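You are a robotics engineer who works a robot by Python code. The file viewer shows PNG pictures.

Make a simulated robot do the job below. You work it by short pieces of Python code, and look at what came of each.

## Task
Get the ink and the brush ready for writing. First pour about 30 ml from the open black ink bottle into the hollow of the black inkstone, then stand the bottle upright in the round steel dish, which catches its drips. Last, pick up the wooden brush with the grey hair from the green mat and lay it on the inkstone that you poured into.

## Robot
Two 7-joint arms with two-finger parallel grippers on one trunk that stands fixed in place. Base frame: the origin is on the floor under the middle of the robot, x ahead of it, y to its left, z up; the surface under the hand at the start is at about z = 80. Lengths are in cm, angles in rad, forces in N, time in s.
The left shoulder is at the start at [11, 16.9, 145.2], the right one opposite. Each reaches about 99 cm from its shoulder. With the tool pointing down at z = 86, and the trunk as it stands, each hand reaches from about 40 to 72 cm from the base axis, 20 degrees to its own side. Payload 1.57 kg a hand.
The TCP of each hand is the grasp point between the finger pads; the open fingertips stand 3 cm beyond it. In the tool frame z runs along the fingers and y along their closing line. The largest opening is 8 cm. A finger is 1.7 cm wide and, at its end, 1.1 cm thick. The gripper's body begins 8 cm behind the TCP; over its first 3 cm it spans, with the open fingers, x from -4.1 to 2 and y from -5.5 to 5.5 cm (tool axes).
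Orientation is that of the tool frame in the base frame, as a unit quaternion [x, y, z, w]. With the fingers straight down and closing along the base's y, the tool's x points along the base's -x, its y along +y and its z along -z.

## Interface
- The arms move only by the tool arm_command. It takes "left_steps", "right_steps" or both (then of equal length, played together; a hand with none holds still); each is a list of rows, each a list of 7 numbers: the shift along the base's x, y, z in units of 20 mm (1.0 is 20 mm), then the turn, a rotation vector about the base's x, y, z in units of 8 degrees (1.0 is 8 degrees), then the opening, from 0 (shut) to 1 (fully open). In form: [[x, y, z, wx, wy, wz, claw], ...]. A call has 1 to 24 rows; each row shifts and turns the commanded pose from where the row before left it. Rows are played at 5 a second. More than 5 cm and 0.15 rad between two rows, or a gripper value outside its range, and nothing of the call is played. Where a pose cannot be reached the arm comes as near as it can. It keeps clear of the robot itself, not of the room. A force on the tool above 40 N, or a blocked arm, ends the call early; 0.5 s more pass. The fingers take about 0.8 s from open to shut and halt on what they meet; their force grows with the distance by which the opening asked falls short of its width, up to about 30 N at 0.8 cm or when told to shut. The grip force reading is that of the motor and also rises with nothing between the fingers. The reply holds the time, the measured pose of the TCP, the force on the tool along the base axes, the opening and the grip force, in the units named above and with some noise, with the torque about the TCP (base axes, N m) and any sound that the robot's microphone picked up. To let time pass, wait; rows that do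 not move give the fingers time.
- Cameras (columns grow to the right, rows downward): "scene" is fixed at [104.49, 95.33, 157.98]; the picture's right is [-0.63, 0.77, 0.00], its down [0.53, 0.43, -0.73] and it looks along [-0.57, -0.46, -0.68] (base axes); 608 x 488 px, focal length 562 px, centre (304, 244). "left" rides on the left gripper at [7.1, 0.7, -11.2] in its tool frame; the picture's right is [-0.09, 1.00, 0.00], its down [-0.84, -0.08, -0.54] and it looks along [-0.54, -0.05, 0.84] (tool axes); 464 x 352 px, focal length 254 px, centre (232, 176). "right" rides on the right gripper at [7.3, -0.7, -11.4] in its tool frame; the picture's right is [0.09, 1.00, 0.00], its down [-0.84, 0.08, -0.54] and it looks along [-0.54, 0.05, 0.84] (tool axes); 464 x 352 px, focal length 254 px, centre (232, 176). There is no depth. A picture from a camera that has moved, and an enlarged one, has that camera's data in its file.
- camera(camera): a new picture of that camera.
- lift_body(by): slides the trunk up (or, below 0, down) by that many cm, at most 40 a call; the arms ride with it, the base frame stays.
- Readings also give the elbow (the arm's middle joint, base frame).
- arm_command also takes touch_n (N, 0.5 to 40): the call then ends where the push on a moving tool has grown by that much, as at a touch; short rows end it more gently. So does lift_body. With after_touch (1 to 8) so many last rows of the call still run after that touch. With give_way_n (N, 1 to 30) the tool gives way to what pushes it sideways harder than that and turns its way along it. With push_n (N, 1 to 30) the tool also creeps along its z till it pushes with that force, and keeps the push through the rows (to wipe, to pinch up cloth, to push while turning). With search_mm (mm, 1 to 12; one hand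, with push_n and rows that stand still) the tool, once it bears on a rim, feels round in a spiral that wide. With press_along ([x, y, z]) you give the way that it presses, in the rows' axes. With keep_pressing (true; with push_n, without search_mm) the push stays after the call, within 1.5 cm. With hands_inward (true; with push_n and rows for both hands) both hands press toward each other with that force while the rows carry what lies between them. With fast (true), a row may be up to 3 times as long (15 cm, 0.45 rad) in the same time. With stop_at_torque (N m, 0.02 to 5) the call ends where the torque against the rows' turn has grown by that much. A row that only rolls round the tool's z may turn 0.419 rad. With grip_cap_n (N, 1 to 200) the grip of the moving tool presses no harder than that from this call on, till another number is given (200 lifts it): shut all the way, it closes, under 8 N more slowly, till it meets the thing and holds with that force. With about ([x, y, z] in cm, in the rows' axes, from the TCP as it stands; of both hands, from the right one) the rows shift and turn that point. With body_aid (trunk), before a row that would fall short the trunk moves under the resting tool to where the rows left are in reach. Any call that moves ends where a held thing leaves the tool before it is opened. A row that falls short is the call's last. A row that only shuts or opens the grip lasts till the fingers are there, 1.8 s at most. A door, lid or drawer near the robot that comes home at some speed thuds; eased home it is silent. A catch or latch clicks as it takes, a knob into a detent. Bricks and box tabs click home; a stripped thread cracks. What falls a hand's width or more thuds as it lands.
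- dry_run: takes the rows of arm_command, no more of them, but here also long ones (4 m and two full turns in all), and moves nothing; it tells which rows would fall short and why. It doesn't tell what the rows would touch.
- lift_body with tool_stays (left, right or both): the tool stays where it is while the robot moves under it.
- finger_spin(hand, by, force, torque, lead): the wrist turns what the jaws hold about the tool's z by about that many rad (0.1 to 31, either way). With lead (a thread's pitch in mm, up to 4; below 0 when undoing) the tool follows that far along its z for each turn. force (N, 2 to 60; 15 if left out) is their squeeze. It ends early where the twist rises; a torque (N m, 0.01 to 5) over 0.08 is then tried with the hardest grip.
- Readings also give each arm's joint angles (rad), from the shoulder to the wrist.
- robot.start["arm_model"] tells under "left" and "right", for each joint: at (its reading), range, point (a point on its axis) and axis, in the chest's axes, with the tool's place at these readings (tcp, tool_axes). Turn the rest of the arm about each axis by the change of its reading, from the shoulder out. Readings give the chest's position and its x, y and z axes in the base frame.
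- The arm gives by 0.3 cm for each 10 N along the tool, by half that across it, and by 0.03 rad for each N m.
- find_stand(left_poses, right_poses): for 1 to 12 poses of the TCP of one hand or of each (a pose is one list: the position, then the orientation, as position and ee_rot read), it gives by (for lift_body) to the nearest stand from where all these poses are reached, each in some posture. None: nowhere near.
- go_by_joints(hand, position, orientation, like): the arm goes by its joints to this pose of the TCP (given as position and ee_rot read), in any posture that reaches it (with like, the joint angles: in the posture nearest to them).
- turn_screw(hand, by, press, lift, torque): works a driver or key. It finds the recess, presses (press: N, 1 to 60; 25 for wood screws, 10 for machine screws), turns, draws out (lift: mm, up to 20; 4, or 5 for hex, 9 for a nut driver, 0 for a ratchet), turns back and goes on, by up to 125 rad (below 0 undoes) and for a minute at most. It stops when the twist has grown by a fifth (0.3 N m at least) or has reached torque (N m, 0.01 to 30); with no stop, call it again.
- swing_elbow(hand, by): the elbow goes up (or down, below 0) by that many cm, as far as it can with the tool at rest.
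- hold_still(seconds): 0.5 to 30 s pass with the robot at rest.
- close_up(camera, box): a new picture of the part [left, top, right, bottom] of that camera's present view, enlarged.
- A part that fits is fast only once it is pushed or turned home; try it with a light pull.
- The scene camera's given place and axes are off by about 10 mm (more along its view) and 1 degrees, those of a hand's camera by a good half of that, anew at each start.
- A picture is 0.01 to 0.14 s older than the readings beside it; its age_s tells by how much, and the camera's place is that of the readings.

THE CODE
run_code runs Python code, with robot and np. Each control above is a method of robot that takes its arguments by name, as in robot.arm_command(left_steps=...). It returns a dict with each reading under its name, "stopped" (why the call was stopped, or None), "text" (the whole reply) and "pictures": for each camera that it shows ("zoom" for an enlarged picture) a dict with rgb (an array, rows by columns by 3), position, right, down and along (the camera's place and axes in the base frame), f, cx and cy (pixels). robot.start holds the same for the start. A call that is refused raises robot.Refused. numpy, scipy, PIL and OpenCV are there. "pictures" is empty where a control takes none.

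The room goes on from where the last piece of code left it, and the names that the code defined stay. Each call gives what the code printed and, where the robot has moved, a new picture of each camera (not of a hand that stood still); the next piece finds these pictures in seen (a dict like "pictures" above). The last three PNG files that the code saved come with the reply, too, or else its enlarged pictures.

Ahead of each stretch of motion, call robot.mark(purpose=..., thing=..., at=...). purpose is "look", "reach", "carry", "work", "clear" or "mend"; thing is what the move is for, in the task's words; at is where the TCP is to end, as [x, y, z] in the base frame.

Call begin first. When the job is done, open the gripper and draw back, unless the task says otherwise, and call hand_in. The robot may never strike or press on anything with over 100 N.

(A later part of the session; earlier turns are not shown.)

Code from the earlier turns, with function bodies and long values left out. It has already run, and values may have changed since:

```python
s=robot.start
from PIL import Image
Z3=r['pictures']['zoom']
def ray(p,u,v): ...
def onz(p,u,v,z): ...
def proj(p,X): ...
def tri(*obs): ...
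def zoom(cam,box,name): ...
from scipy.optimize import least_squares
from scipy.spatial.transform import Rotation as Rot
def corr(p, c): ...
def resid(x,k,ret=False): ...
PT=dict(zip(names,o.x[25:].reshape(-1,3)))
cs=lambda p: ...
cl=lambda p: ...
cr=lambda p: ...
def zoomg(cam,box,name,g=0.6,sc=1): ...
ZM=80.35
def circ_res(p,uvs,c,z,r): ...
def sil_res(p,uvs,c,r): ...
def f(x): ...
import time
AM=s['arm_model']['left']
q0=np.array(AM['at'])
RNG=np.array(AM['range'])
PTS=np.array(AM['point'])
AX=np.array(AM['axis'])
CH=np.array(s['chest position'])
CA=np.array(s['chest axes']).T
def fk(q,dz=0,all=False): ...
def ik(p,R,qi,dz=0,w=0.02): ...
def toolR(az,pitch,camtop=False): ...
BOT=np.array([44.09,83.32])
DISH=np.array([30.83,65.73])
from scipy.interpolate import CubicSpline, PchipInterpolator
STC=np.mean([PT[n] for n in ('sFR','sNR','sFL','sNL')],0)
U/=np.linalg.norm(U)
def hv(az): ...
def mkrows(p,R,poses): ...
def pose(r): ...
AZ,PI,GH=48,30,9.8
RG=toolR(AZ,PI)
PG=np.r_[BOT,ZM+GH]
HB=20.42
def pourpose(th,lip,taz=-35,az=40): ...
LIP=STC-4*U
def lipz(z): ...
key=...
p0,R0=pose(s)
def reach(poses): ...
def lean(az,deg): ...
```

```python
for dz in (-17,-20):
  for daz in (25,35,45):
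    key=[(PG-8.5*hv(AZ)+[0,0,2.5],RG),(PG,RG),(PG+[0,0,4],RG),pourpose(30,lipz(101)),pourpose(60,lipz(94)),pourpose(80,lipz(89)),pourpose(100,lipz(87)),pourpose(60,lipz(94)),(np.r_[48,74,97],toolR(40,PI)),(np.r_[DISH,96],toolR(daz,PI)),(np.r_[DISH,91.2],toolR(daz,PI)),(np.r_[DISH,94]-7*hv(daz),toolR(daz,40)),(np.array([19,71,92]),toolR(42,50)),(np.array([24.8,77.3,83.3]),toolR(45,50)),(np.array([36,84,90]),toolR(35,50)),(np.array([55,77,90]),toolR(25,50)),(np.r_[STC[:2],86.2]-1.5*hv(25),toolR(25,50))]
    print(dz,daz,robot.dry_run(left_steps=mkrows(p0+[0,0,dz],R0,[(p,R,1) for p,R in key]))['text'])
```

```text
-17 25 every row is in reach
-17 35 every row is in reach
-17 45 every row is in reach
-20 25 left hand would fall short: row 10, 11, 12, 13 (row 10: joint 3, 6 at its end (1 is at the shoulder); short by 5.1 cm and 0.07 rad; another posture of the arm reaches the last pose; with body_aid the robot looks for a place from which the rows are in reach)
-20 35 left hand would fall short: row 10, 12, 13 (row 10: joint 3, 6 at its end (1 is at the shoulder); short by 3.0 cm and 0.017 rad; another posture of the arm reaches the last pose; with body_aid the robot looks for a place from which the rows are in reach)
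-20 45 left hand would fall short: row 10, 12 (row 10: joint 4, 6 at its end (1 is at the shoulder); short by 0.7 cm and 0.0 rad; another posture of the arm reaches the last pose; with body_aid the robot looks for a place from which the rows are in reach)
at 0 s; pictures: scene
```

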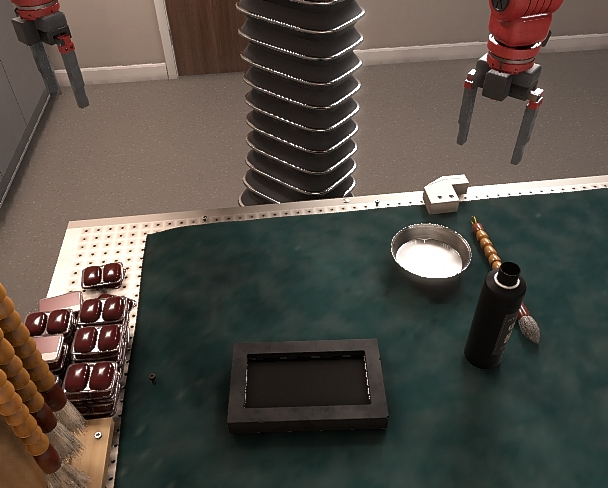

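```python
PRE=PG-8.5*hv(AZ)+[0,0,2.5]
def ss(t): return t*t*(3-2*t)
def slerp(Ra,Rb,t): return Rot.from_rotvec(Rot.from_matrix(Rb@Ra.T).as_rotvec()*t).as_matrix()@Ra
robot.mark(purpose='reach',thing='open black ink bottle',at=[float(v) for v in PG])
r=robot.lift_body(by=-17);print(r['text'])
CP,CR=pose(r)
def go(poses,**kw):
    global CP,CR,last
    r=robot.arm_command(left_steps=mkrows(CP,CR,poses),**kw);last=r
    if r['stopped']: CP,CR=pose(r);print('STOPPED',r['stopped'])
    else: CP,CR=poses[-1][0].copy(),poses[-1][1].copy()
    p,R=pose(r);print('err',p-CP,np.degrees(Rot.from_matrix(R@CR.T).as_rotvec()))
    return r
n=15
ps=[(CP+(PRE-CP)*ss(t),slerp(CR,RG,ss(t)),1) for t in np.arange(1,n+1)/n]
ps+=[ps[-1]]*3
d=robot.dry_run(left_steps=mkrows(CP,CR,ps))['text'];print(d)
if 'every row' in d and not r['stopped']:
    r=go(ps);print(r['text'])
```

```text
t: 2.8
left_position: [29.24, 71.34, 93.63]
left_ee_rot: [0.0, 1.0, -0.001, -0.001]
left_force: [-0.2, -1.2, 0.5]
left_ft_torque: [0.05, 0.01, 0.02]
left_opening: 8.02
left_gripper_force: 0.0
left_joint angles: [1.953, 0.583, -0.463, 0.047, 0.15, -0.621, -0.991]
left_elbow: [18.22, 54.97, 118.86]
right_position: [62.29, 8.88, 97.26]
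right_ee_rot: [0.0, 1.0, -0.001, 0.0]
right_force: [0.0, 0.1, 0.4]
right_ft_torque: [0.01, -0.06, -0.02]
right_opening: 8.03
right_gripper_force: 0.0
right_joint angles: [0.208, 0.6, -0.436, 0.061, 0.19, -0.653, 0.723]
right_elbow: [47.61, -4.14, 121.06]
trunk travel left (down, up): [-59.5, 29.5]
chest position: [0.22, 0.17, 119.65]
chest axes: [[1.0, 0.0, -0.0024], [0.0, 1.0, -0.0019], [0.0024, 0.0019, 1.0]]
every row is in reach
err [-0.27 -0.12  0.26] [-0.06 -0.06  0.05]
t: 7.5
left_position: [38.13, 76.88, 92.91]
left_ee_rot: [-0.353, 0.791, 0.203, 0.457]
left_force: [0.1, 0.2, -1.0]
left_mean force: [-0.32, -0.26, -0.11]
left_ft_torque: [0.04, 0.0, 0.01]
left_opening: 8.02
left_gripper_force: 0.0
left_joint angles: [1.709, 0.182, -0.485, 0.407, -0.222, -0.469, -0.744]
left_elbow: [24.01, 42.79, 97.47]
right_position: [62.28, 8.85, 97.29]
right_ee_rot: [0.001, 1.0, -0.001, 0.0]
right_force: [-0.6, 0.5, 0.0]
right_mean force: [0.17, -0.2, -0.03]
right_ft_torque: [-0.05, 0.02, 0.01]
right_opening: 8.03
right_gripper_force: 0.0
right_joint angles: [0.206, 0.602, -0.435, 0.061, 0.192, -0.653, 0.724]
right_elbow: [47.47, -4.09, 120.75]
left joints allow a turn about the tool's z of: [2.793, -3.84]
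trunk travel left (down, up): [-59.5, 29.5]
chest position: [0.18, 0.22, 119.57]
chest axes: [[1.0, 0.0, -0.0025], [0.0, 1.0, -0.0015], [0.0025, 0.0015, 1.0]]
at 7 s; pictures: scene, right, left
```

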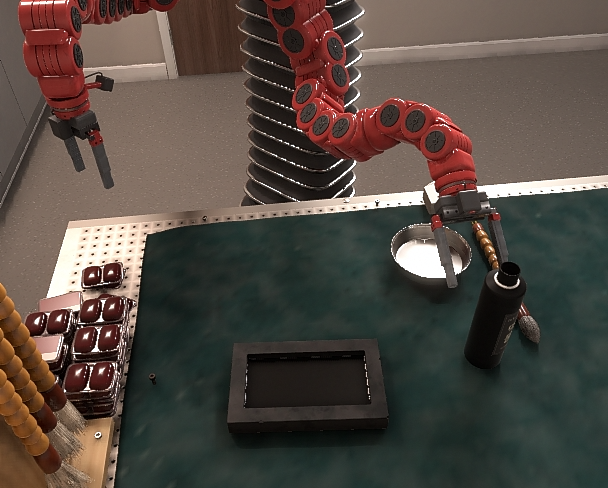

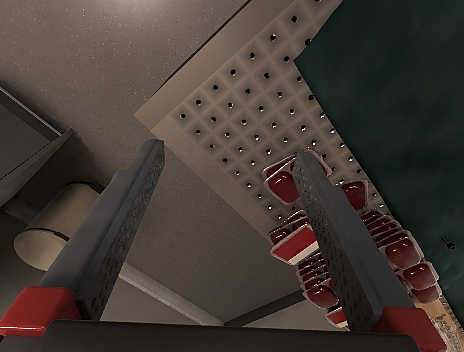

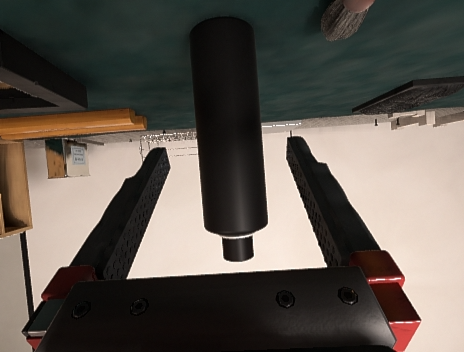

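```python
import cv2
Lp=seen['left'];SEEN1=dict(seen);R1=r
G1=zoomg('left',[170,190,300,290],'g1.png',0.8,2)
G2=zoomg('left',[160,0,290,100],'g2.png',0.5,2)
g=G1['rgb'].mean(2)
c=cl(G1)
for v in range(10,260,12):
    xs=np.where(g[v,60:400]<110)[0]+60
    if len(xs)<3: continue
    a_,b_=xs.min(),xs.max()+1
    out=[]
    for u in (a_,b_):
        o_,d=ray(c,u,v);n_=np.linalg.norm(d[:2]);dd=d[:2]/n_;w=BOT-o_[:2]
        out+=[dd[1]*w[0]-dd[0]*w[1],o_[2]+d[2]/n_*(w@dd)]
    print(v,np.array(out))
G3=zoomg('scene',[40,60,140,140],'g3.png',0.7)
```

```text
10 [-3.03 94.5   2.91 94.95]
22 [-3.03 94.81  2.92 95.27]
34 [-3.03 95.12  2.92 95.58]
46 [-3.03 95.44  2.9  95.9 ]
58 [-3.03 95.75  2.9  96.21]
70 [-3.03 96.07  2.9  96.53]
82 [-3.03 96.38  2.91 96.84]
94 [-3.03 96.7   2.91 97.16]
106 [-3.03 97.01  2.92 97.47]
118 [-3.06 97.33  2.84 97.79]
130 [-3.03 97.65  2.59 98.1 ]
142 [-2.82 97.99  2.02 98.41]
154 [-2.15 98.4   1.26 98.7 ]
166 [ 0.68 98.99  1.37 99.02]
178 [-1.51 99.12  1.37 99.35]
190 [-1.51 99.44  1.37 99.67]
202 [-1.51 99.77  1.37 99.99]
214 [ -1.51 100.09   1.38 100.31]
226 [ -1.51 100.41   1.35 100.64]
238 [ -1.51 100.74   1.22 100.96]
250 [ -1.08 101.11   0.46 101.24]
at 7 s; pictures: g1.png, g2.png, g3.png
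```

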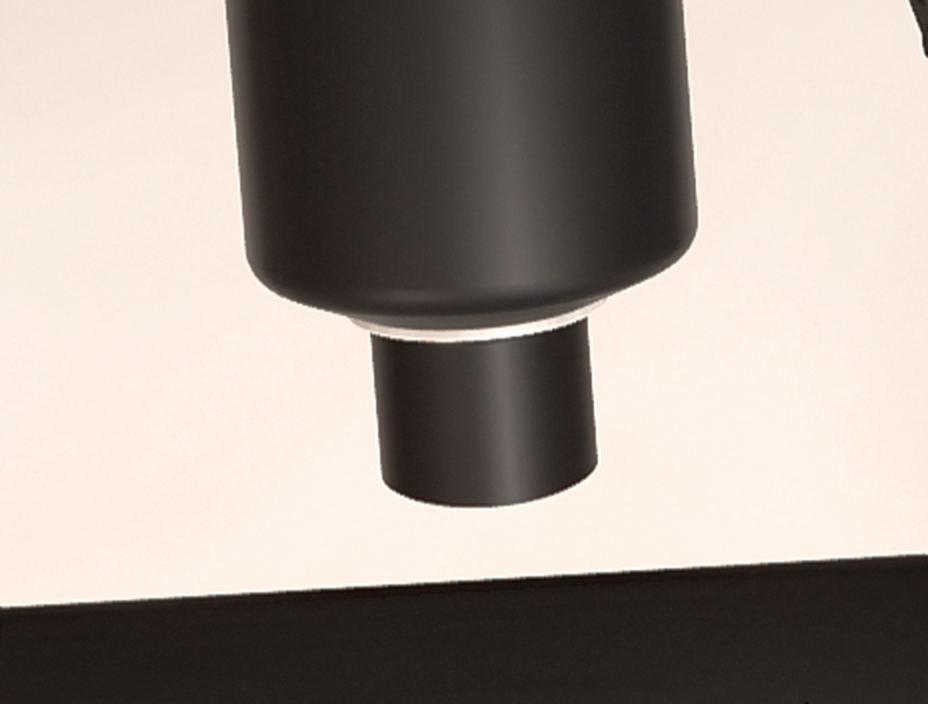

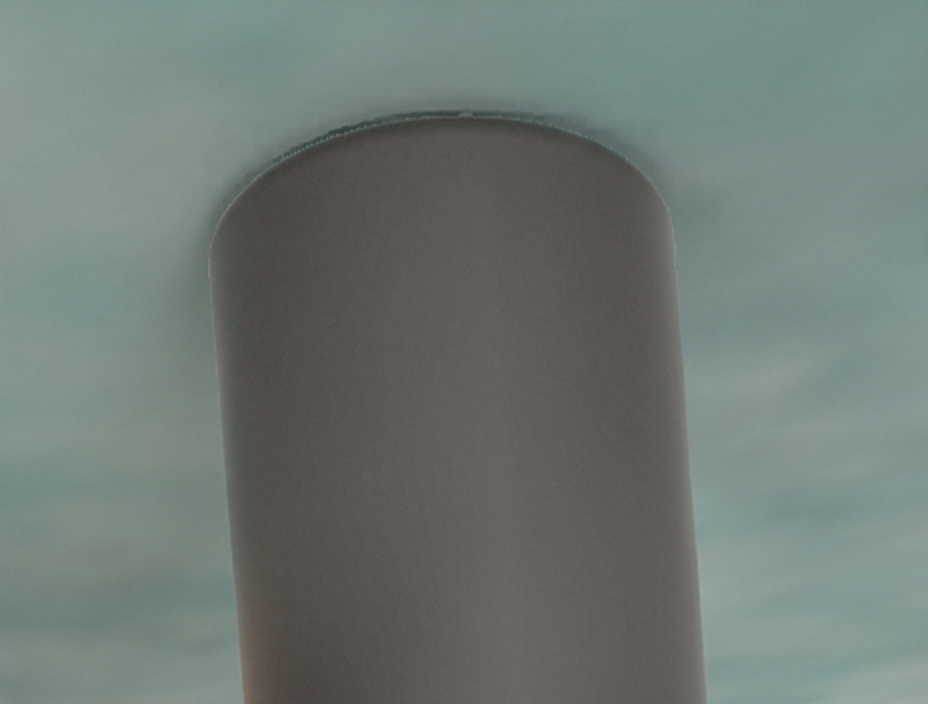

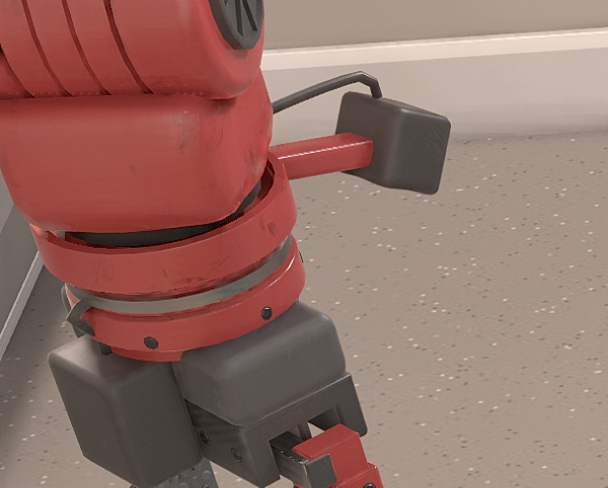

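```python
G4=zoomg('left',[340,50,464,144],'g4.png',0.5,1)
r=robot.hold_still(seconds=1.5);print(r['t'],r['left_mean force'],r['right_mean force'],r['left_position']);TARE=r['left_mean force']
n=8
ps=[(PRE+(PG+[0.15,0.1,-0.15]-PRE)*ss(t),RG,1) for t in np.arange(1,n+1)/n]
r=go(ps);print(r['left_position'],r['left_force'],PG)
e=pose(r)[0]-PG
if not r['stopped'] and abs(e@hv(AZ+90))<0.25 and np.linalg.norm(e)<0.6:
    r=go([(CP,CR,0)],grip_cap_n=18);print(r['text'])
```

```text
9.0 [0.03, -0.05, 0.11] [-0.05, -0.01, -0.01] [38.15, 76.9, 92.93]
err [-0.2  -0.04  0.24] [ 0.04 -0.19  0.21]
[44.04, 83.38, 90.24] [-1.1, 0.2, -0.4] [44.09 83.32 90.15]
err [-0.2  -0.01  0.29] [-0.15  0.01  0.16]
t: 12.9
left_position: [44.04, 83.41, 90.29]
left_ee_rot: [-0.354, 0.791, 0.203, 0.456]
left_force: [-0.9, -0.2, -0.4]
left_mean force: [-0.17, -0.11, -0.22]
left_ft_torque: [-0.04, 0.07, 0.04]
left_opening: 5.96
left_gripper_force: 18.5
left_joint angles: [1.819, 0.307, -0.429, 0.197, -0.065, -0.297, -0.482]
left_elbow: [21.87, 49.57, 99.62]
right_position: [62.29, 8.84, 97.29]
right_ee_rot: [0.001, 1.0, -0.001, 0.0]
right_force: [0.5, 0.9, 0.5]
right_mean force: [0.01, -0.06, -0.25]
right_ft_torque: [0.0, -0.02, -0.02]
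right_opening: 8.03
right_gripper_force: 0.1
right_joint angles: [0.208, 0.602, -0.436, 0.061, 0.192, -0.654, 0.724]
right_elbow: [47.47, -4.09, 120.75]
left joints allow a turn about the tool's z of: [2.618, -3.491]
trunk travel left (down, up): [-59.5, 29.5]
chest position: [0.19, 0.25, 119.57]
chest axes: [[1.0, 0.0, -0.0025], [0.0, 1.0, -0.0017], [0.0025, 0.0017, 1.0]]
at 13 s; pictures: scene, left, g4.png
```

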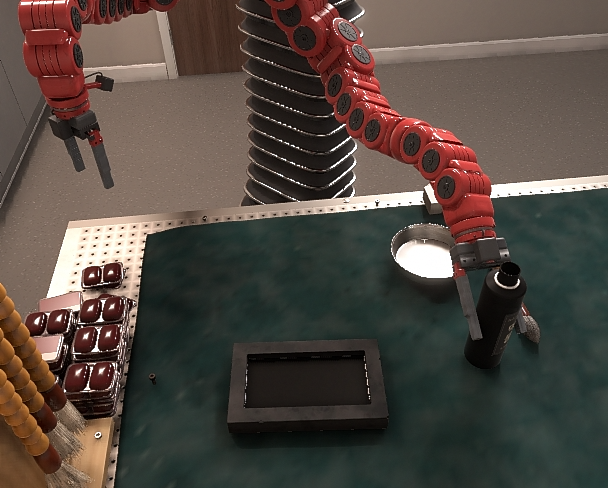

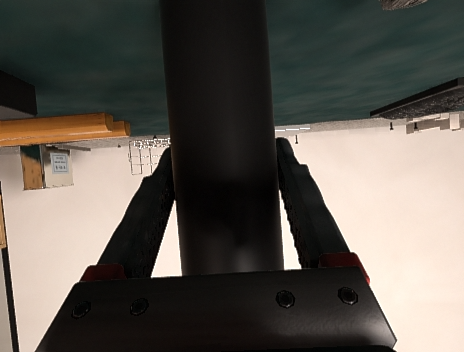

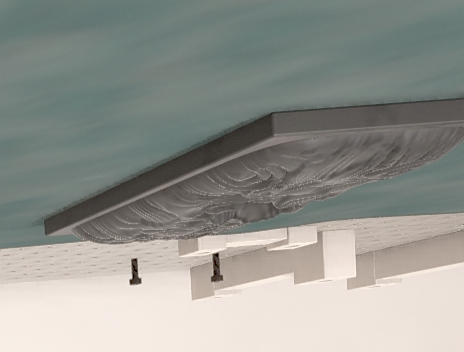

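```python
pg,Rg=pose(r);RGRASP=r
Bt=Rg.T@(np.r_[BOT,ZM]-pg);BRt=Rg.T.copy()   # bottle base and axes in the tool frame
HG0=robot.close_up(camera='left',box=[120,100,340,280])['pictures']['zoom']
print(Bt)
def rad(h): return np.interp(h,[0,17.0,17.4,17.8,18.1,18.15,HB],[2.98,2.98,2.8,2.2,1.6,1.43,1.43])
GH=pg[2]-ZM
TAZ,PAZ=-38,40
def pp(th,tcp):
    Rt=Rot.from_rotvec(hv(TAZ+90)*np.radians(th)).as_matrix();return np.array(tcp,float),Rt@toolR(PAZ,PI)
an=np.linspace(0,2*np.pi,24,endpoint=False)
BP=np.array([[rad(h)*np.cos(a_),rad(h)*np.sin(a_),h] for h in np.r_[np.linspace(0,17,18),18.2,HB] for a_ in an])@BRt.T+Bt
GP=np.array([[x,y,z] for x in(-.85,.85) for y in(-4.6,4.6) for z in (3,0,-4,-8)]+[[x,y,z] for x in(-4.1,2) for y in(-5.5,5.5) for z in(-8,-11)]+[[4.5*np.cos(a_),4.5*np.sin(a_),z] for a_ in an for z in(-13,-17,-22)]+[[x,y,z] for x in(6,9.5) for y in(-.8,2.2) for z in(-10.5,-14)])
V=np.array([-U[1],U[0],0])
def ground(X,m=1.0):
    d=X-STC;g=np.where((abs(d@U)<11.9+m)&(abs(d@V)<7.2+m),83.13,ZM)
    return np.where(np.linalg.norm(X[:,:2]-DISH,axis=1)<7.5+m,84.35,g)
def clear(p,R):
    return [round(float((X[:,2]-ground(X)).min()),2) for X in (BP@R.T+p,GP@R.T+p)]
def lipof(p,R):
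    ax=R@BRt[:,2];dn=np.array([0,0,-1.])+ax[2]*ax;dn/=np.linalg.norm(dn)+1e-9
    return p+R@Bt+HB*ax+1.42*dn,np.degrees(np.arccos(ax[2]))
LIP=STC-3.5*U
TXY=(LIP-10.55*hv(TAZ))[:2];print(TXY)
def tz(th): return float(PchipInterpolator([0,30,45,60,70,80,90,100],[94.6,94.2,92.5,90.5,89.5,89,89.,90.])(th))
xs=np.arange(-3,3,.02)+.01;hs=np.arange(.2,HB,.05)+.025
XX,HH=np.meshgrid(xs,hs);WW=2*np.sqrt(np.clip((rad(HH)-.1)**2-XX**2,0,None))*.02*.05
def cap(th,head=0):
    t=np.radians(th);return WW[HH*np.cos(t)-XX*np.sin(t)<HB*np.cos(t)-1.33*np.sin(t)+head].sum()
for th in (0,30,45,55,60,65,70,75,80,85,90,95):
    p,R=pp(th,np.r_[TXY,tz(th)]);l,t=lipof(p,R);print(th,round(t,1),clear(p,R),np.array([(l-STC)@U,(l-STC)@V,l[2]]),round(cap(th)))
HBOX=[[240,335,340,415],[285,335,385,415]]
H0=[np.mean([robot.close_up(camera='scene',box=b)['pictures']['zoom']['rgb'] for i in range(3)],0) for b in HBOX]
HP=[zoomg('scene',b,f'h{i}.png',0.7) for i,b in enumerate(HBOX)]
```

```text
[ 8.62 -0.08  4.96]
[56.33 73.38]
0 0.2 [1.52, 9.23] [-12.8   -3.35 105.08] 471
30 30.1 [3.71, 6.66] [ -7.39  -0.92 102.51] 467
45 45.1 [2.96, 4.29] [-5.5  -0.51 98.83] 460
55 55.1 [2.58, 3.37] [-4.55 -0.31 95.9 ] 448
60 60.1 [2.53, 2.55] [-4.18 -0.23 94.42] 437
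65 65.1 [2.62, 1.84] [-3.89 -0.16 92.99] 423
70 70.1 [2.88, 1.97] [-3.66 -0.12 91.65] 401
75 75.1 [3.19, 1.8] [-3.52 -0.08 90.41] 365
80 80.1 [3.03, 1.48] [-3.45 -0.07 89.32] 294
85 85.1 [2.9, 1.36] [-3.46 -0.07 88.4 ] 195
90 90.1 [2.79, 1.5] [-3.55 -0.09 87.48] 99
95 95.1 [2.5, 1.18] [-3.72 -0.13 86.88] 27
at 13 s; pictures: h0.png, h1.png
```

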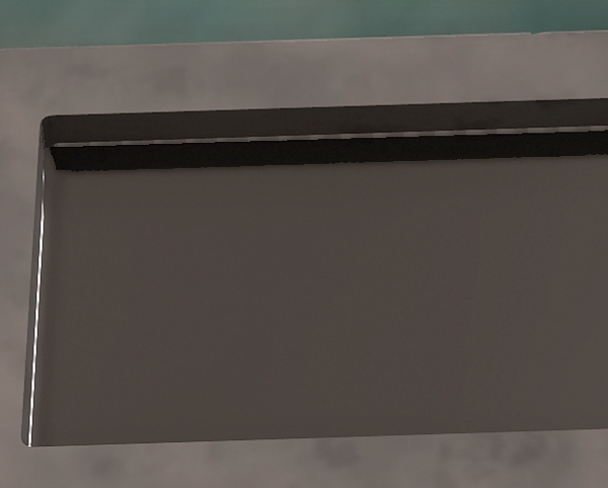

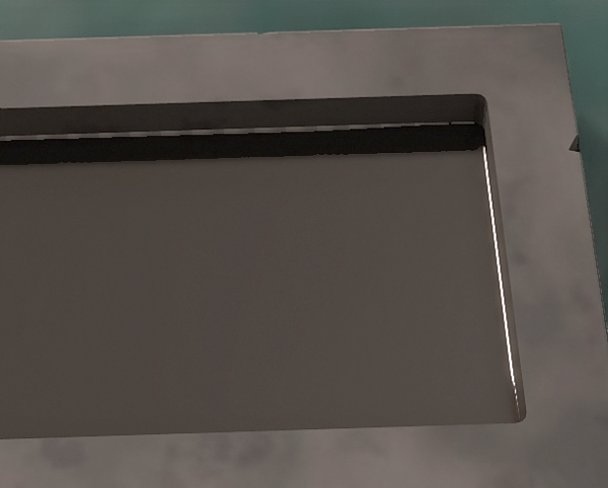

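```python
def tz(th): return float(PchipInterpolator([0,30,45,60,70,80,90,100],[94.6,94.2,92.6,90.7,89.7,89.3,89.3,90.2])(th))
n=18;pe,Re=pp(45,np.r_[TXY,tz(45)])
ps=[]
for t in np.arange(1,n+1)/n:
    a_=ss(np.clip((t-.12)/.78,0,1));b_=ss(np.clip((t-.25)/.75,0,1))
    z=float(PchipInterpolator([-.05,0,.4,.6,1,1.05],[CP[2],CP[2],94.0,94.2,pe[2],pe[2]])(t))
    R=Rot.from_rotvec(hv(TAZ+90)*np.radians(45*b_)).as_matrix()@toolR(AZ+(PAZ-AZ)*a_,PI)
    ps.append((np.r_[CP[:2]+(pe[:2]-CP[:2])*a_,z],R,0))
print([clear(p,R) for p,R,g in ps])
ext=[(*pp(th,np.r_[TXY,tz(th)]),0) for th in (55,65,75,85,92)]
d=robot.dry_run(left_steps=mkrows(CP,CR,ps+ext))['text'];print(d)
if 'every row' in d:
    robot.mark(purpose='carry',thing='open black ink bottle',at=[float(v) for v in pe])
    r=go(ps);TH=45
    r=robot.hold_still(seconds=3);print(r['text']);W45=r
    print(lipof(*pose(r)))
```

```text
[[-0.1, 2.87], [0.42, 3.39], [1.14, 4.11], [1.94, 4.91], [2.7, 5.68], [3.25, 6.31], [3.49, 8.47], [3.46, 8.67], [3.44, 8.9], [3.44, 9.99], [3.47, 9.99], [3.46, 9.55], [3.4, 7.43], [3.31, 5.71], [3.22, 5.21], [3.14, 4.78], [3.08, 4.5], [3.06, 4.39]]
every row is in reach
err [-0.2  -0.05  0.16] [ 0.03 -0.04 -0.06]
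t: 20.0
left_position: [56.14, 73.33, 92.79]
left_ee_rot: [-0.112, 0.853, 0.439, 0.26]
left_force: [1.0, -0.2, -2.5]
left_mean force: [-0.03, -0.08, -3.33]
left_ft_torque: [-0.05, -0.05, 0.02]
left_opening: 5.96
left_gripper_force: 18.2
left_joint angles: [1.246, 0.267, -0.415, 0.283, -0.904, -0.333, -0.606]
left_elbow: [36.35, 38.44, 98.53]
right_position: [62.3, 8.87, 97.28]
right_ee_rot: [0.001, 1.0, -0.001, 0.0]
right_force: [-0.2, -0.5, 0.1]
right_mean force: [0.11, 0.04, 0.25]
right_ft_torque: [0.0, -0.02, 0.04]
right_opening: 8.03
right_gripper_force: 0.0
right_joint angles: [0.211, 0.6, -0.438, 0.063, 0.192, -0.654, 0.726]
right_elbow: [47.52, -4.56, 120.93]
trunk travel left (down, up): [-59.5, 29.5]
chest position: [0.29, 0.32, 119.67]
chest axes: [[1.0, 0.0, -0.0032], [0.0, 1.0, -0.0018], [0.0032, 0.0018, 1.0]]
(array([62.75, 68.04, 99.14]), np.float64(44.92791762773746))
at 20 s; pictures: scene, left
```

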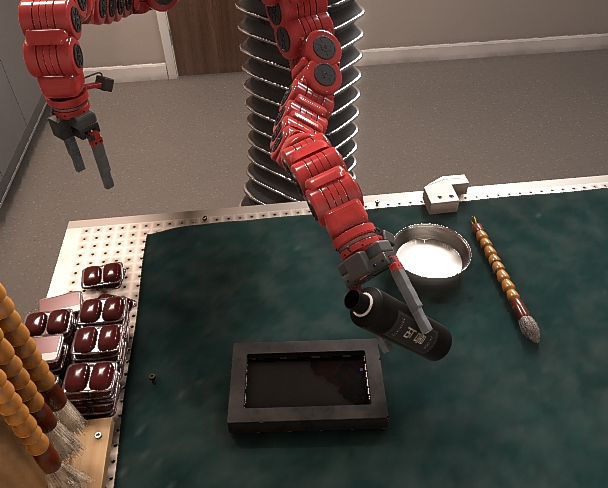

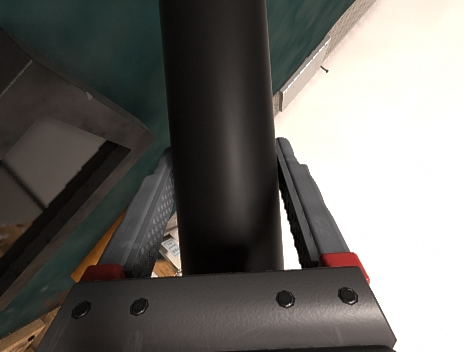

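```python
def tilt(th2,n,still=0):
    global TH
    ps=[(*pp(th,np.r_[TXY,tz(th)]),0) for th in TH+(th2-TH)*ss(np.arange(1,n+1)/n)]
    ps+=[ps[-1]]*still
    r=go(ps);TH=th2;return r
robot.mark(purpose='work',thing='pour about 30 ml from the ink bottle into the hollow of the inkstone',at=[float(v) for v in np.r_[TXY,tz(82)]])
r=tilt(74,11);print(r['t'],r['left_force'],lipof(*pose(r)))
K1=zoomg('scene',[280,310,380,390],'k1.png',0.55)
K2=zoomg('scene',HBOX[0],'k2.png',0.55)
K3=zoomg('left',[0,120,232,296],'k3.png',0.6,2)
```

```text
err [-0.07  0.05  0.26] [ 0.08 -0.   -0.19]
22.7 [0.9, -0.6, -3.3] (array([64.46, 66.88, 91.16]), np.float64(74.11784867115723))
at 24 s; pictures: scene, left, k1.png, k2.png, k3.png
```

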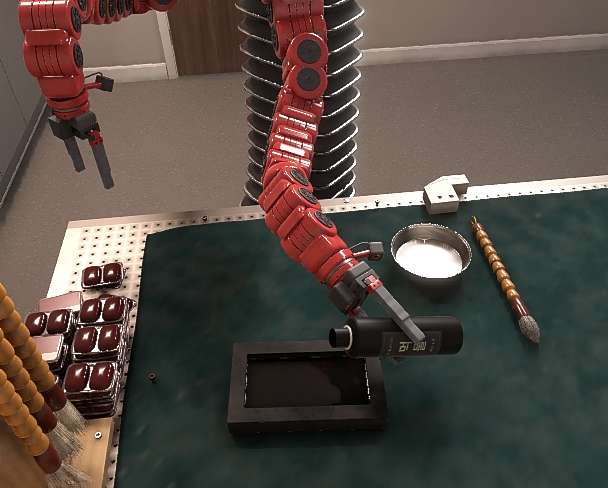

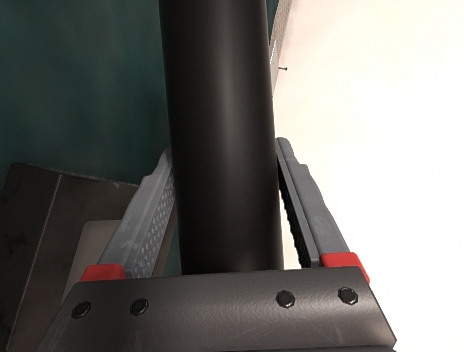

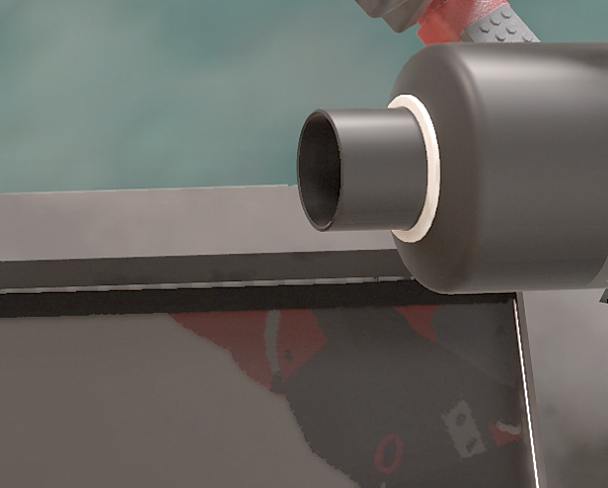

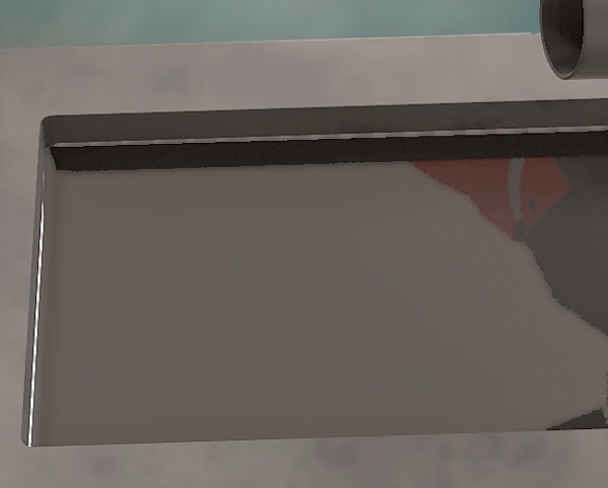

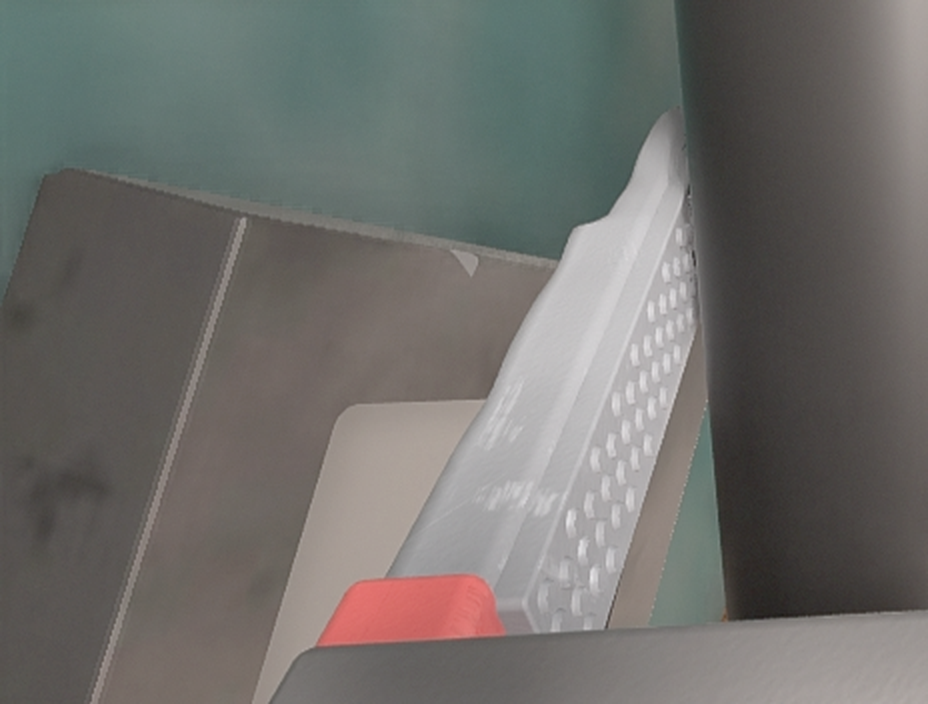

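```python
from scipy.ndimage import map_coordinates
HC=cs(HP[0])
def profile(rgb,c0=90,c1=380):
    g=rgb.astype(float).mean(2);us=np.arange(c0,c1);vs=np.arange(90,200,.25)
    return vs,np.array([map_coordinates(g,[v-0.031*(us-235),us],order=1).mean() for v in vs])
def edges(rgb,**k):
    vs,p=profile(rgb,**k)
    hi=p[(vs>96)&(vs<104)].mean();lo=p[(vs>115)&(vs<120)].mean();m=(hi+lo)/2
    i=np.where((p<m)&(vs>100))[0][0];top=np.interp(m,[p[i],p[i-1]],[vs[i],vs[i-1]])
    hi=p[(vs>172)&(vs<180)].mean();lo=p[(vs>125)&(vs<170)].min();m=(hi+lo)/2
    i=np.where((p<m)&(vs<185))[0][-1];bot=np.interp(m,[p[i],p[i+1]],[vs[i],vs[i+1]])
    sel=(vs>top+8)&(vs<bot-6);men=vs[sel][np.argmax(p[sel])]
    return top,men,bot
def level(rgb,**k):
    top,men,bot=edges(rgb,**k)
    X=onz(HC,235,top,83.13)
    def zz(v):
        o_,d=ray(HC,235,v);return (o_+d*((X-o_)@V)/(d@V))[2]
    return np.array([(83.13+zz(bot))/2,zz(men)])
print(edges(H0[0]),edges(HP[0]['rgb']),edges(K2['rgb']))
np.set_printoptions(precision=3)
print(level(H0[0]),level(HP[0]['rgb']),level(K2['rgb']))
LV0=level(H0[0])
c1=onz(HC,41,116,83.13);c2=onz(HC,21,446,83.13);c3=onz(cs(HP[1]),487,93,83.13);c4=onz(cs(HP[1]),527,422,83.13)
print(np.linalg.norm(c1-c2),np.linalg.norm(c3-c4),np.linalg.norm(c1-c3),np.linalg.norm(c2-c4))
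AREA=np.linalg.norm(c1-c2)*np.linalg.norm(c1-c3);print(AREA)
r=robot.hold_still(seconds=4);W74=r;print(r['t'],r['left_mean force'],r['right_mean force'])
```

```text
(np.float64(109.10033582159397), np.float64(138.25), np.float64(166.4296576498333)) (np.float64(109.09948543602636), np.float64(138.25), np.float64(166.43587976349212)) (np.float64(109.09347255486962), np.float64(138.25), np.float64(166.40486255951004))
[81.836 81.826] [81.836 81.826] [81.836 81.826]
9.829843466792441 9.867345431328763 19.194564435611667 19.14932490193314
188.6795638153239
27.8 [-0.13, -0.03, -3.44] [0.01, 0.03, -0.04]
at 28 s; pictures: scene
```

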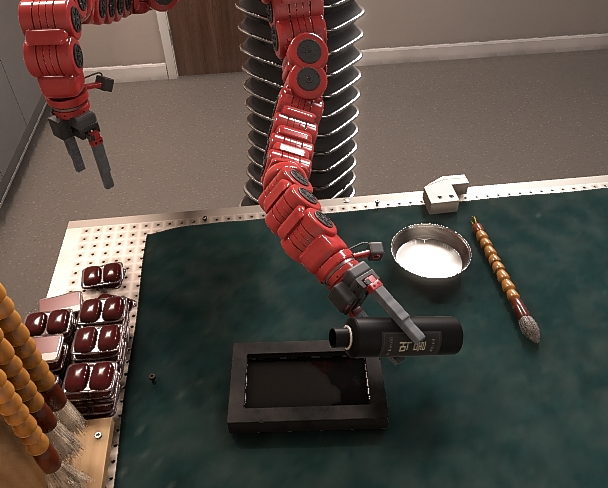

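```python
LOG=[]
def look():
    p=robot.close_up(camera='scene',box=HBOX[0])['pictures']['zoom']
    try: v=(level(p['rgb'])-LV0)*AREA
    except Exception as e: v=np.array([np.nan,np.nan])
    LOG.append((time.time(),TH,v,p['rgb']));print('th',TH,'ml',v,round(time.time()-LOG[0][0],1));return v[0]
def show(k=1):
    for i,l in enumerate(LOG[-k:]): Image.fromarray((255*(l[3]/255.)**.55).astype(np.uint8)).save(f'p{i}.png')
for th,n in ((76.3,5),(77.5,4)):
    r=tilt(th,n);print(r['t'],lipof(*pose(r)),[l for l in r['text'].split('\n') if 'sound' in l or 'heard' in l])
    v=look()
    if not v<1.5: break
if v>22: r=tilt(TH-6,3)
show(2)
```

```text
err [-0.12  -0.002  0.186] [-0.134 -0.085 -0.078]
29.2 (array([64.458, 66.821, 90.591]), np.float64(76.22121931613779)) []
th 76.3 ml [ 0.117 -0.07 ] 0.0
err [0.02  0.068 0.054] [-0.037 -0.031 -0.109]
30.8 (array([64.609, 66.872, 90.181]), np.float64(77.52391640658631)) []
th 77.5 ml [ 0.086 -0.093] 10.0
at 31 s; pictures: scene, left, p0.png, p1.png
```

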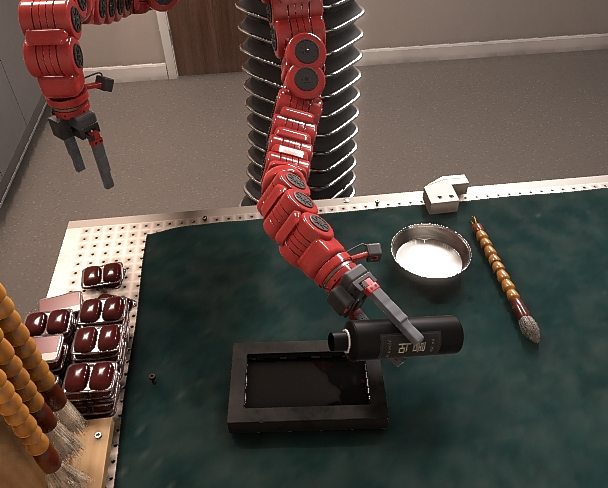

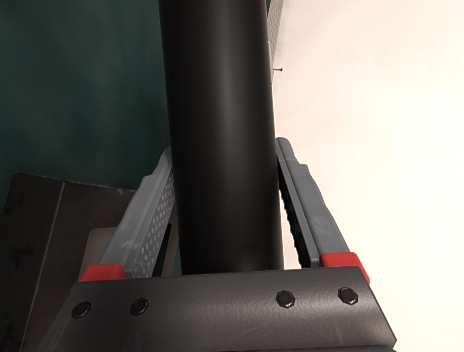

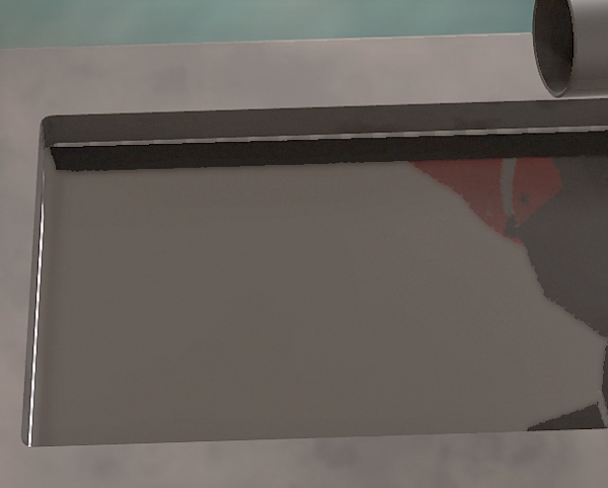

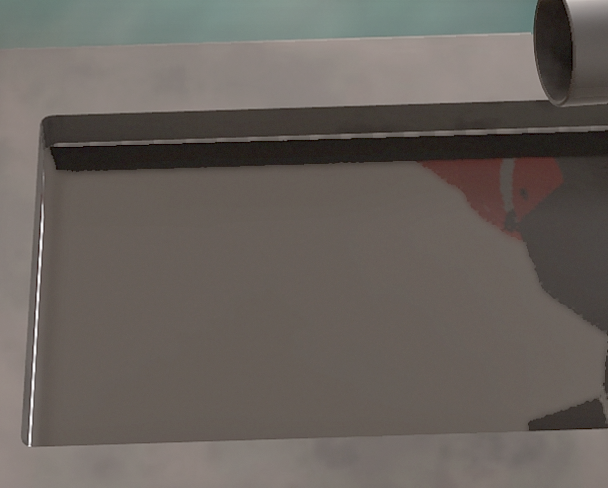

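```python
def step(th,n=4):
    r=tilt(th,n);print(r['t'],lipof(*pose(r)),{k:r[k] for k in r if k not in W74})
    v=look()
    if v>22: r=tilt(TH-6,3);look()
    return v
step(79);show(1)
```

```text
err [-0.16  -0.112  0.304] [ 0.006 -0.322 -0.22 ]
32.7 (array([64.424, 66.661, 90.162]), np.float64(78.8219550943798)) {"left joints allow a turn about the tool's z of": [4.014, -3.491]}
th 79 ml [ 0.04 -0.13] 33.5
at 33 s; pictures: scene, p0.png
```

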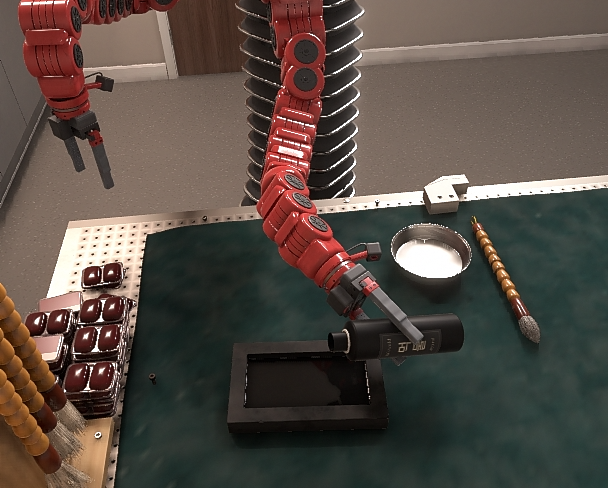

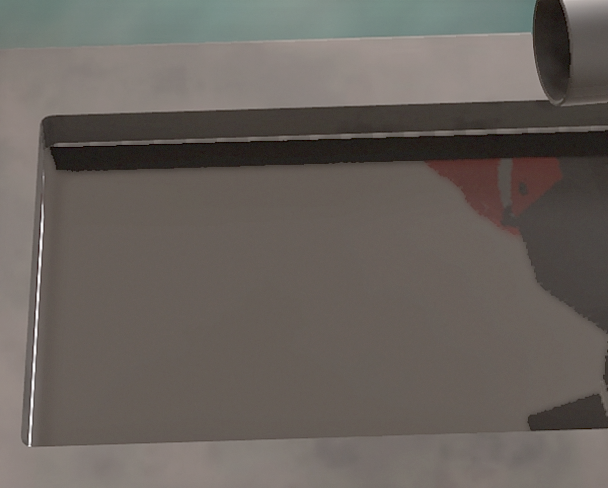

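```python
step(80.2);show(1)
```

```text
err [-0.15   0.068  0.17 ] [ 0.177 -0.072  0.038]
34.2 (array([64.473, 66.873, 89.745]), np.float64(80.32389827073152)) {"left joints allow a turn about the tool's z of": [4.014, -3.491]}
th 80.2 ml [ 0.071 -0.135] 53.0
at 35 s; pictures: scene, p0.png
```

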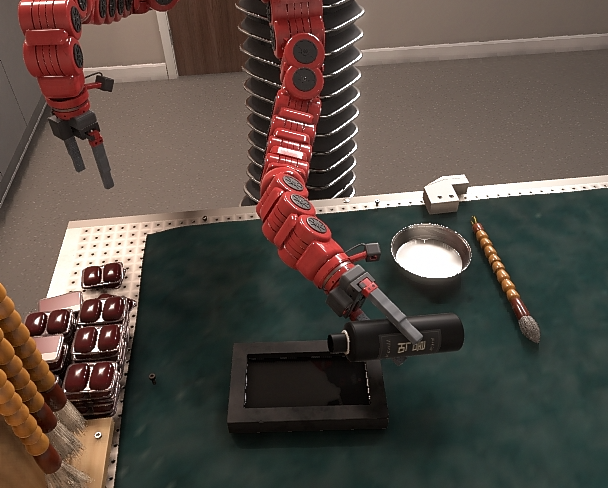

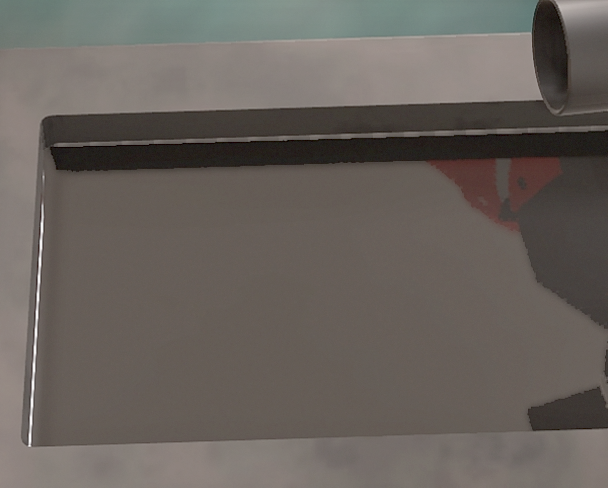

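```python
step(81.3);show(1)
```

```text
err [-0.02   0.008  0.22 ] [ 0.225 -0.187 -0.053]
37.5 (array([64.594, 66.796, 89.602]), np.float64(81.36300733380509)) {"left joints allow a turn about the tool's z of": [4.014, -3.491]}
th 81.3 ml [ 0.08  -0.127] 84.8
at 38 s; pictures: scene, p0.png
```

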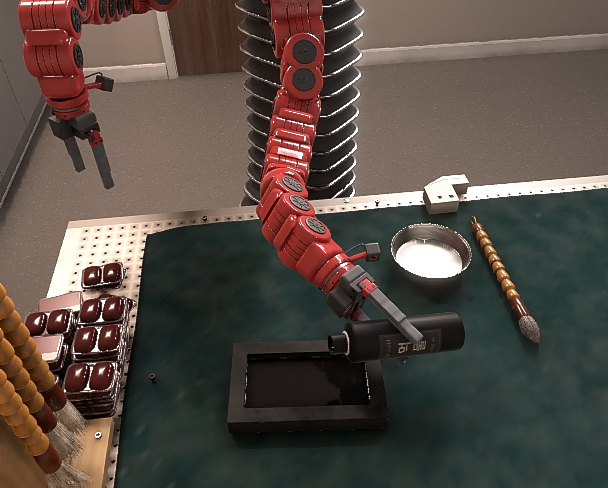

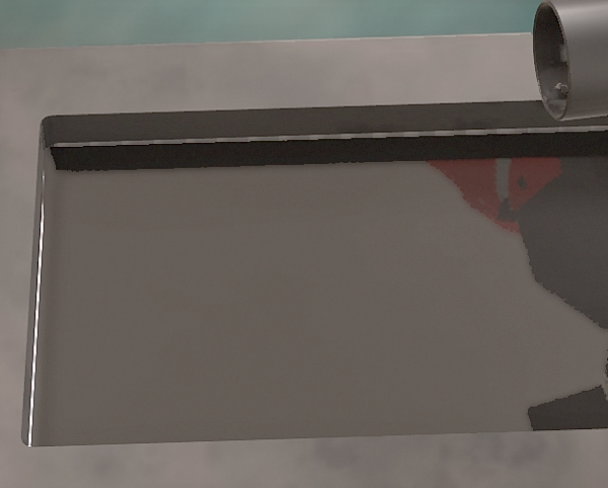

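```python
step(82.1,3);show(1)
```

```text
err [-0.23  -0.082  0.18 ] [ 0.262 -0.213 -0.136]
40.4 (array([64.374, 66.694, 89.414]), np.float64(82.16576021336287)) {"left joints allow a turn about the tool's z of": [4.014, -3.491]}
th 82.1 ml [102.63  177.578] 114.5
err [-0.27  -0.112  0.208] [ 0.098  0.321 -0.025]
th 76.1 ml [101.571 177.64 ] 131.7
at 43 s; pictures: scene, left, p0.png
```

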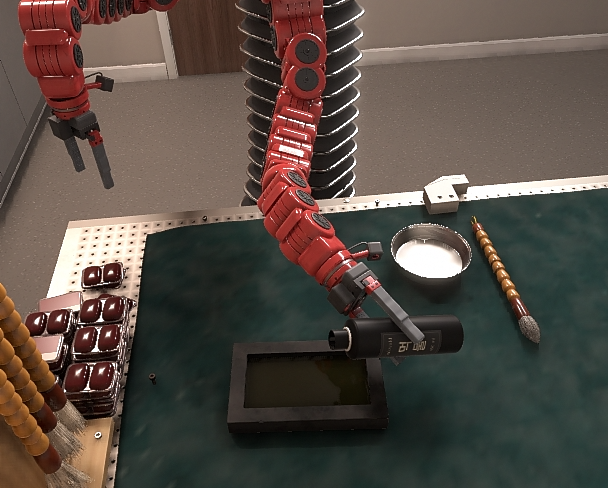

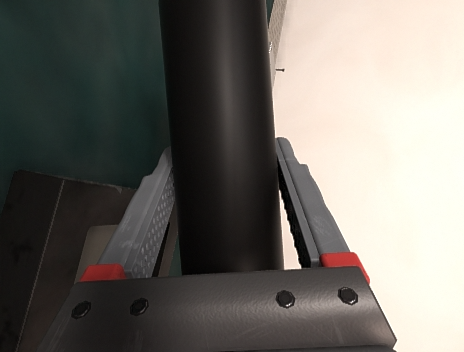

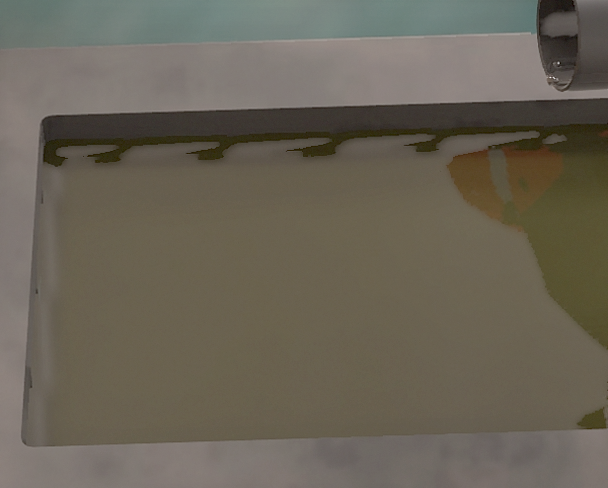

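```python
Image.fromarray((255*(LOG[-2][3]/255.)**.55).astype(np.uint8)).save('p0.png')
look()
ims=[H0[0],LOG[-3][3],LOG[-2][3],LOG[-1][3]]
st=np.vstack([(255*(im[100:175,20:320]/255.)**.5).astype(np.uint8) for im in ims])
Image.fromarray(st).resize((1200,1200),Image.LANCZOS).save('p1.png')
def profc(rgb,c0=90,c1=380):
    us=np.arange(c0,c1);vs=np.arange(104,160,1.)
    return vs,np.array([[map_coordinates(rgb[...,k].astype(float),[v-0.031*(us-235),us],order=1).mean() for k in range(3)] for v in vs])
PP=[profc(im) for im in ims]
np.set_printoptions(precision=1,linewidth=200)
for i,v in enumerate(PP[0][0]):
    if 126<v<148: print(v,*[p[1][i] for p in PP])
np.set_printoptions(precision=2)
```

```text
th 76.1 ml [1.573 2.075] 155.4
127.0 [19.2 16.1 13.7] [18.3 15.  12.6] [18.1 15.  12.6] [20.7 17.4 14.8]
128.0 [19.1 16.  13.5] [18.  14.8 12.3] [18.  14.8 12.5] [20.5 17.2 14.6]
129.0 [19.  15.9 13.4] [17.7 14.5 12.1] [17.7 14.5 12.2] [20.4 17.1 14.6]
130.0 [18.8 15.6 13.2] [17.4 14.3 11.9] [17.4 14.3 11.9] [20.2 17.  14.4]
131.0 [18.5 15.4 13. ] [17.2 14.2 11.8] [17.1 14.2 11.7] [20.  16.8 14.2]
132.0 [18.3 15.1 12.9] [17.1 14.2 11.4] [17.2 14.4 11.6] [19.7 16.4 14. ]
133.0 [18.  14.9 12.6] [16.2 13.5  9.8] [17.  14.2 10.6] [19.5 16.2 13.8]
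134.0 [17.8 14.9 12.6] [14.4 11.7  6.7] [14.6 12.   7. ] [19.3 16.  13.7]
135.0 [16.5 13.4 11.1] [12.9 10.3  3.9] [12.7 10.2  3.8] [17.2 13.9 11.4]
136.0 [16.8 13.3 10.7] [12.7 10.2  2.9] [12.6 10.2  2.8] [20.1 16.2 13.4]
137.0 [32.8 28.5 25.4] [12.7 10.4  2.4] [12.7 10.3  2.5] [41.3 36.5 33.2]
138.0 [54.  48.7 45.3] [12.5 10.2  2. ] [12.7 10.4  2.3] [58.3 52.8 49. ]
139.0 [50.8 45.4 41.8] [13.  10.5  2.3] [12.4 10.   2. ] [53.  47.5 43.7]
140.0 [46.6 41.8 38.6] [16.3 13.6  5.5] [13.7 11.1  3.2] [47.7 43.1 39.7]
141.0 [33.5 29.8 27.7] [21.9 18.6 10.9] [19.8 16.7  9. ] [30.1 27.  24.7]
142.0 [6.8 4.7 4. ] [27.2 23.3 15.9] [25.9 22.2 14.8] [6.3 4.5 3.2]
143.0 [4.7 3.1 2.7] [30.3 25.9 18.7] [29.5 25.3 18.1] [5.3 4.1 3.1]
144.0 [5.8 4.3 4.1] [32.6 27.9 20.7] [31.7 27.1 20. ] [6.3 5.3 4.4]
145.0 [6.1 4.4 4.4] [34.3 29.4 22.2] [33.6 28.8 21.7] [6.5 5.3 4.4]
146.0 [6.2 4.4 4.3] [35.4 30.3 23.1] [34.7 29.8 22.7] [6.5 5.3 4.5]
147.0 [6.3 4.5 4.3] [35.6 30.3 23.2] [34.9 29.9 22.7] [6.4 5.3 4.5]
at 44 s; pictures: p0.png, p1.png
```

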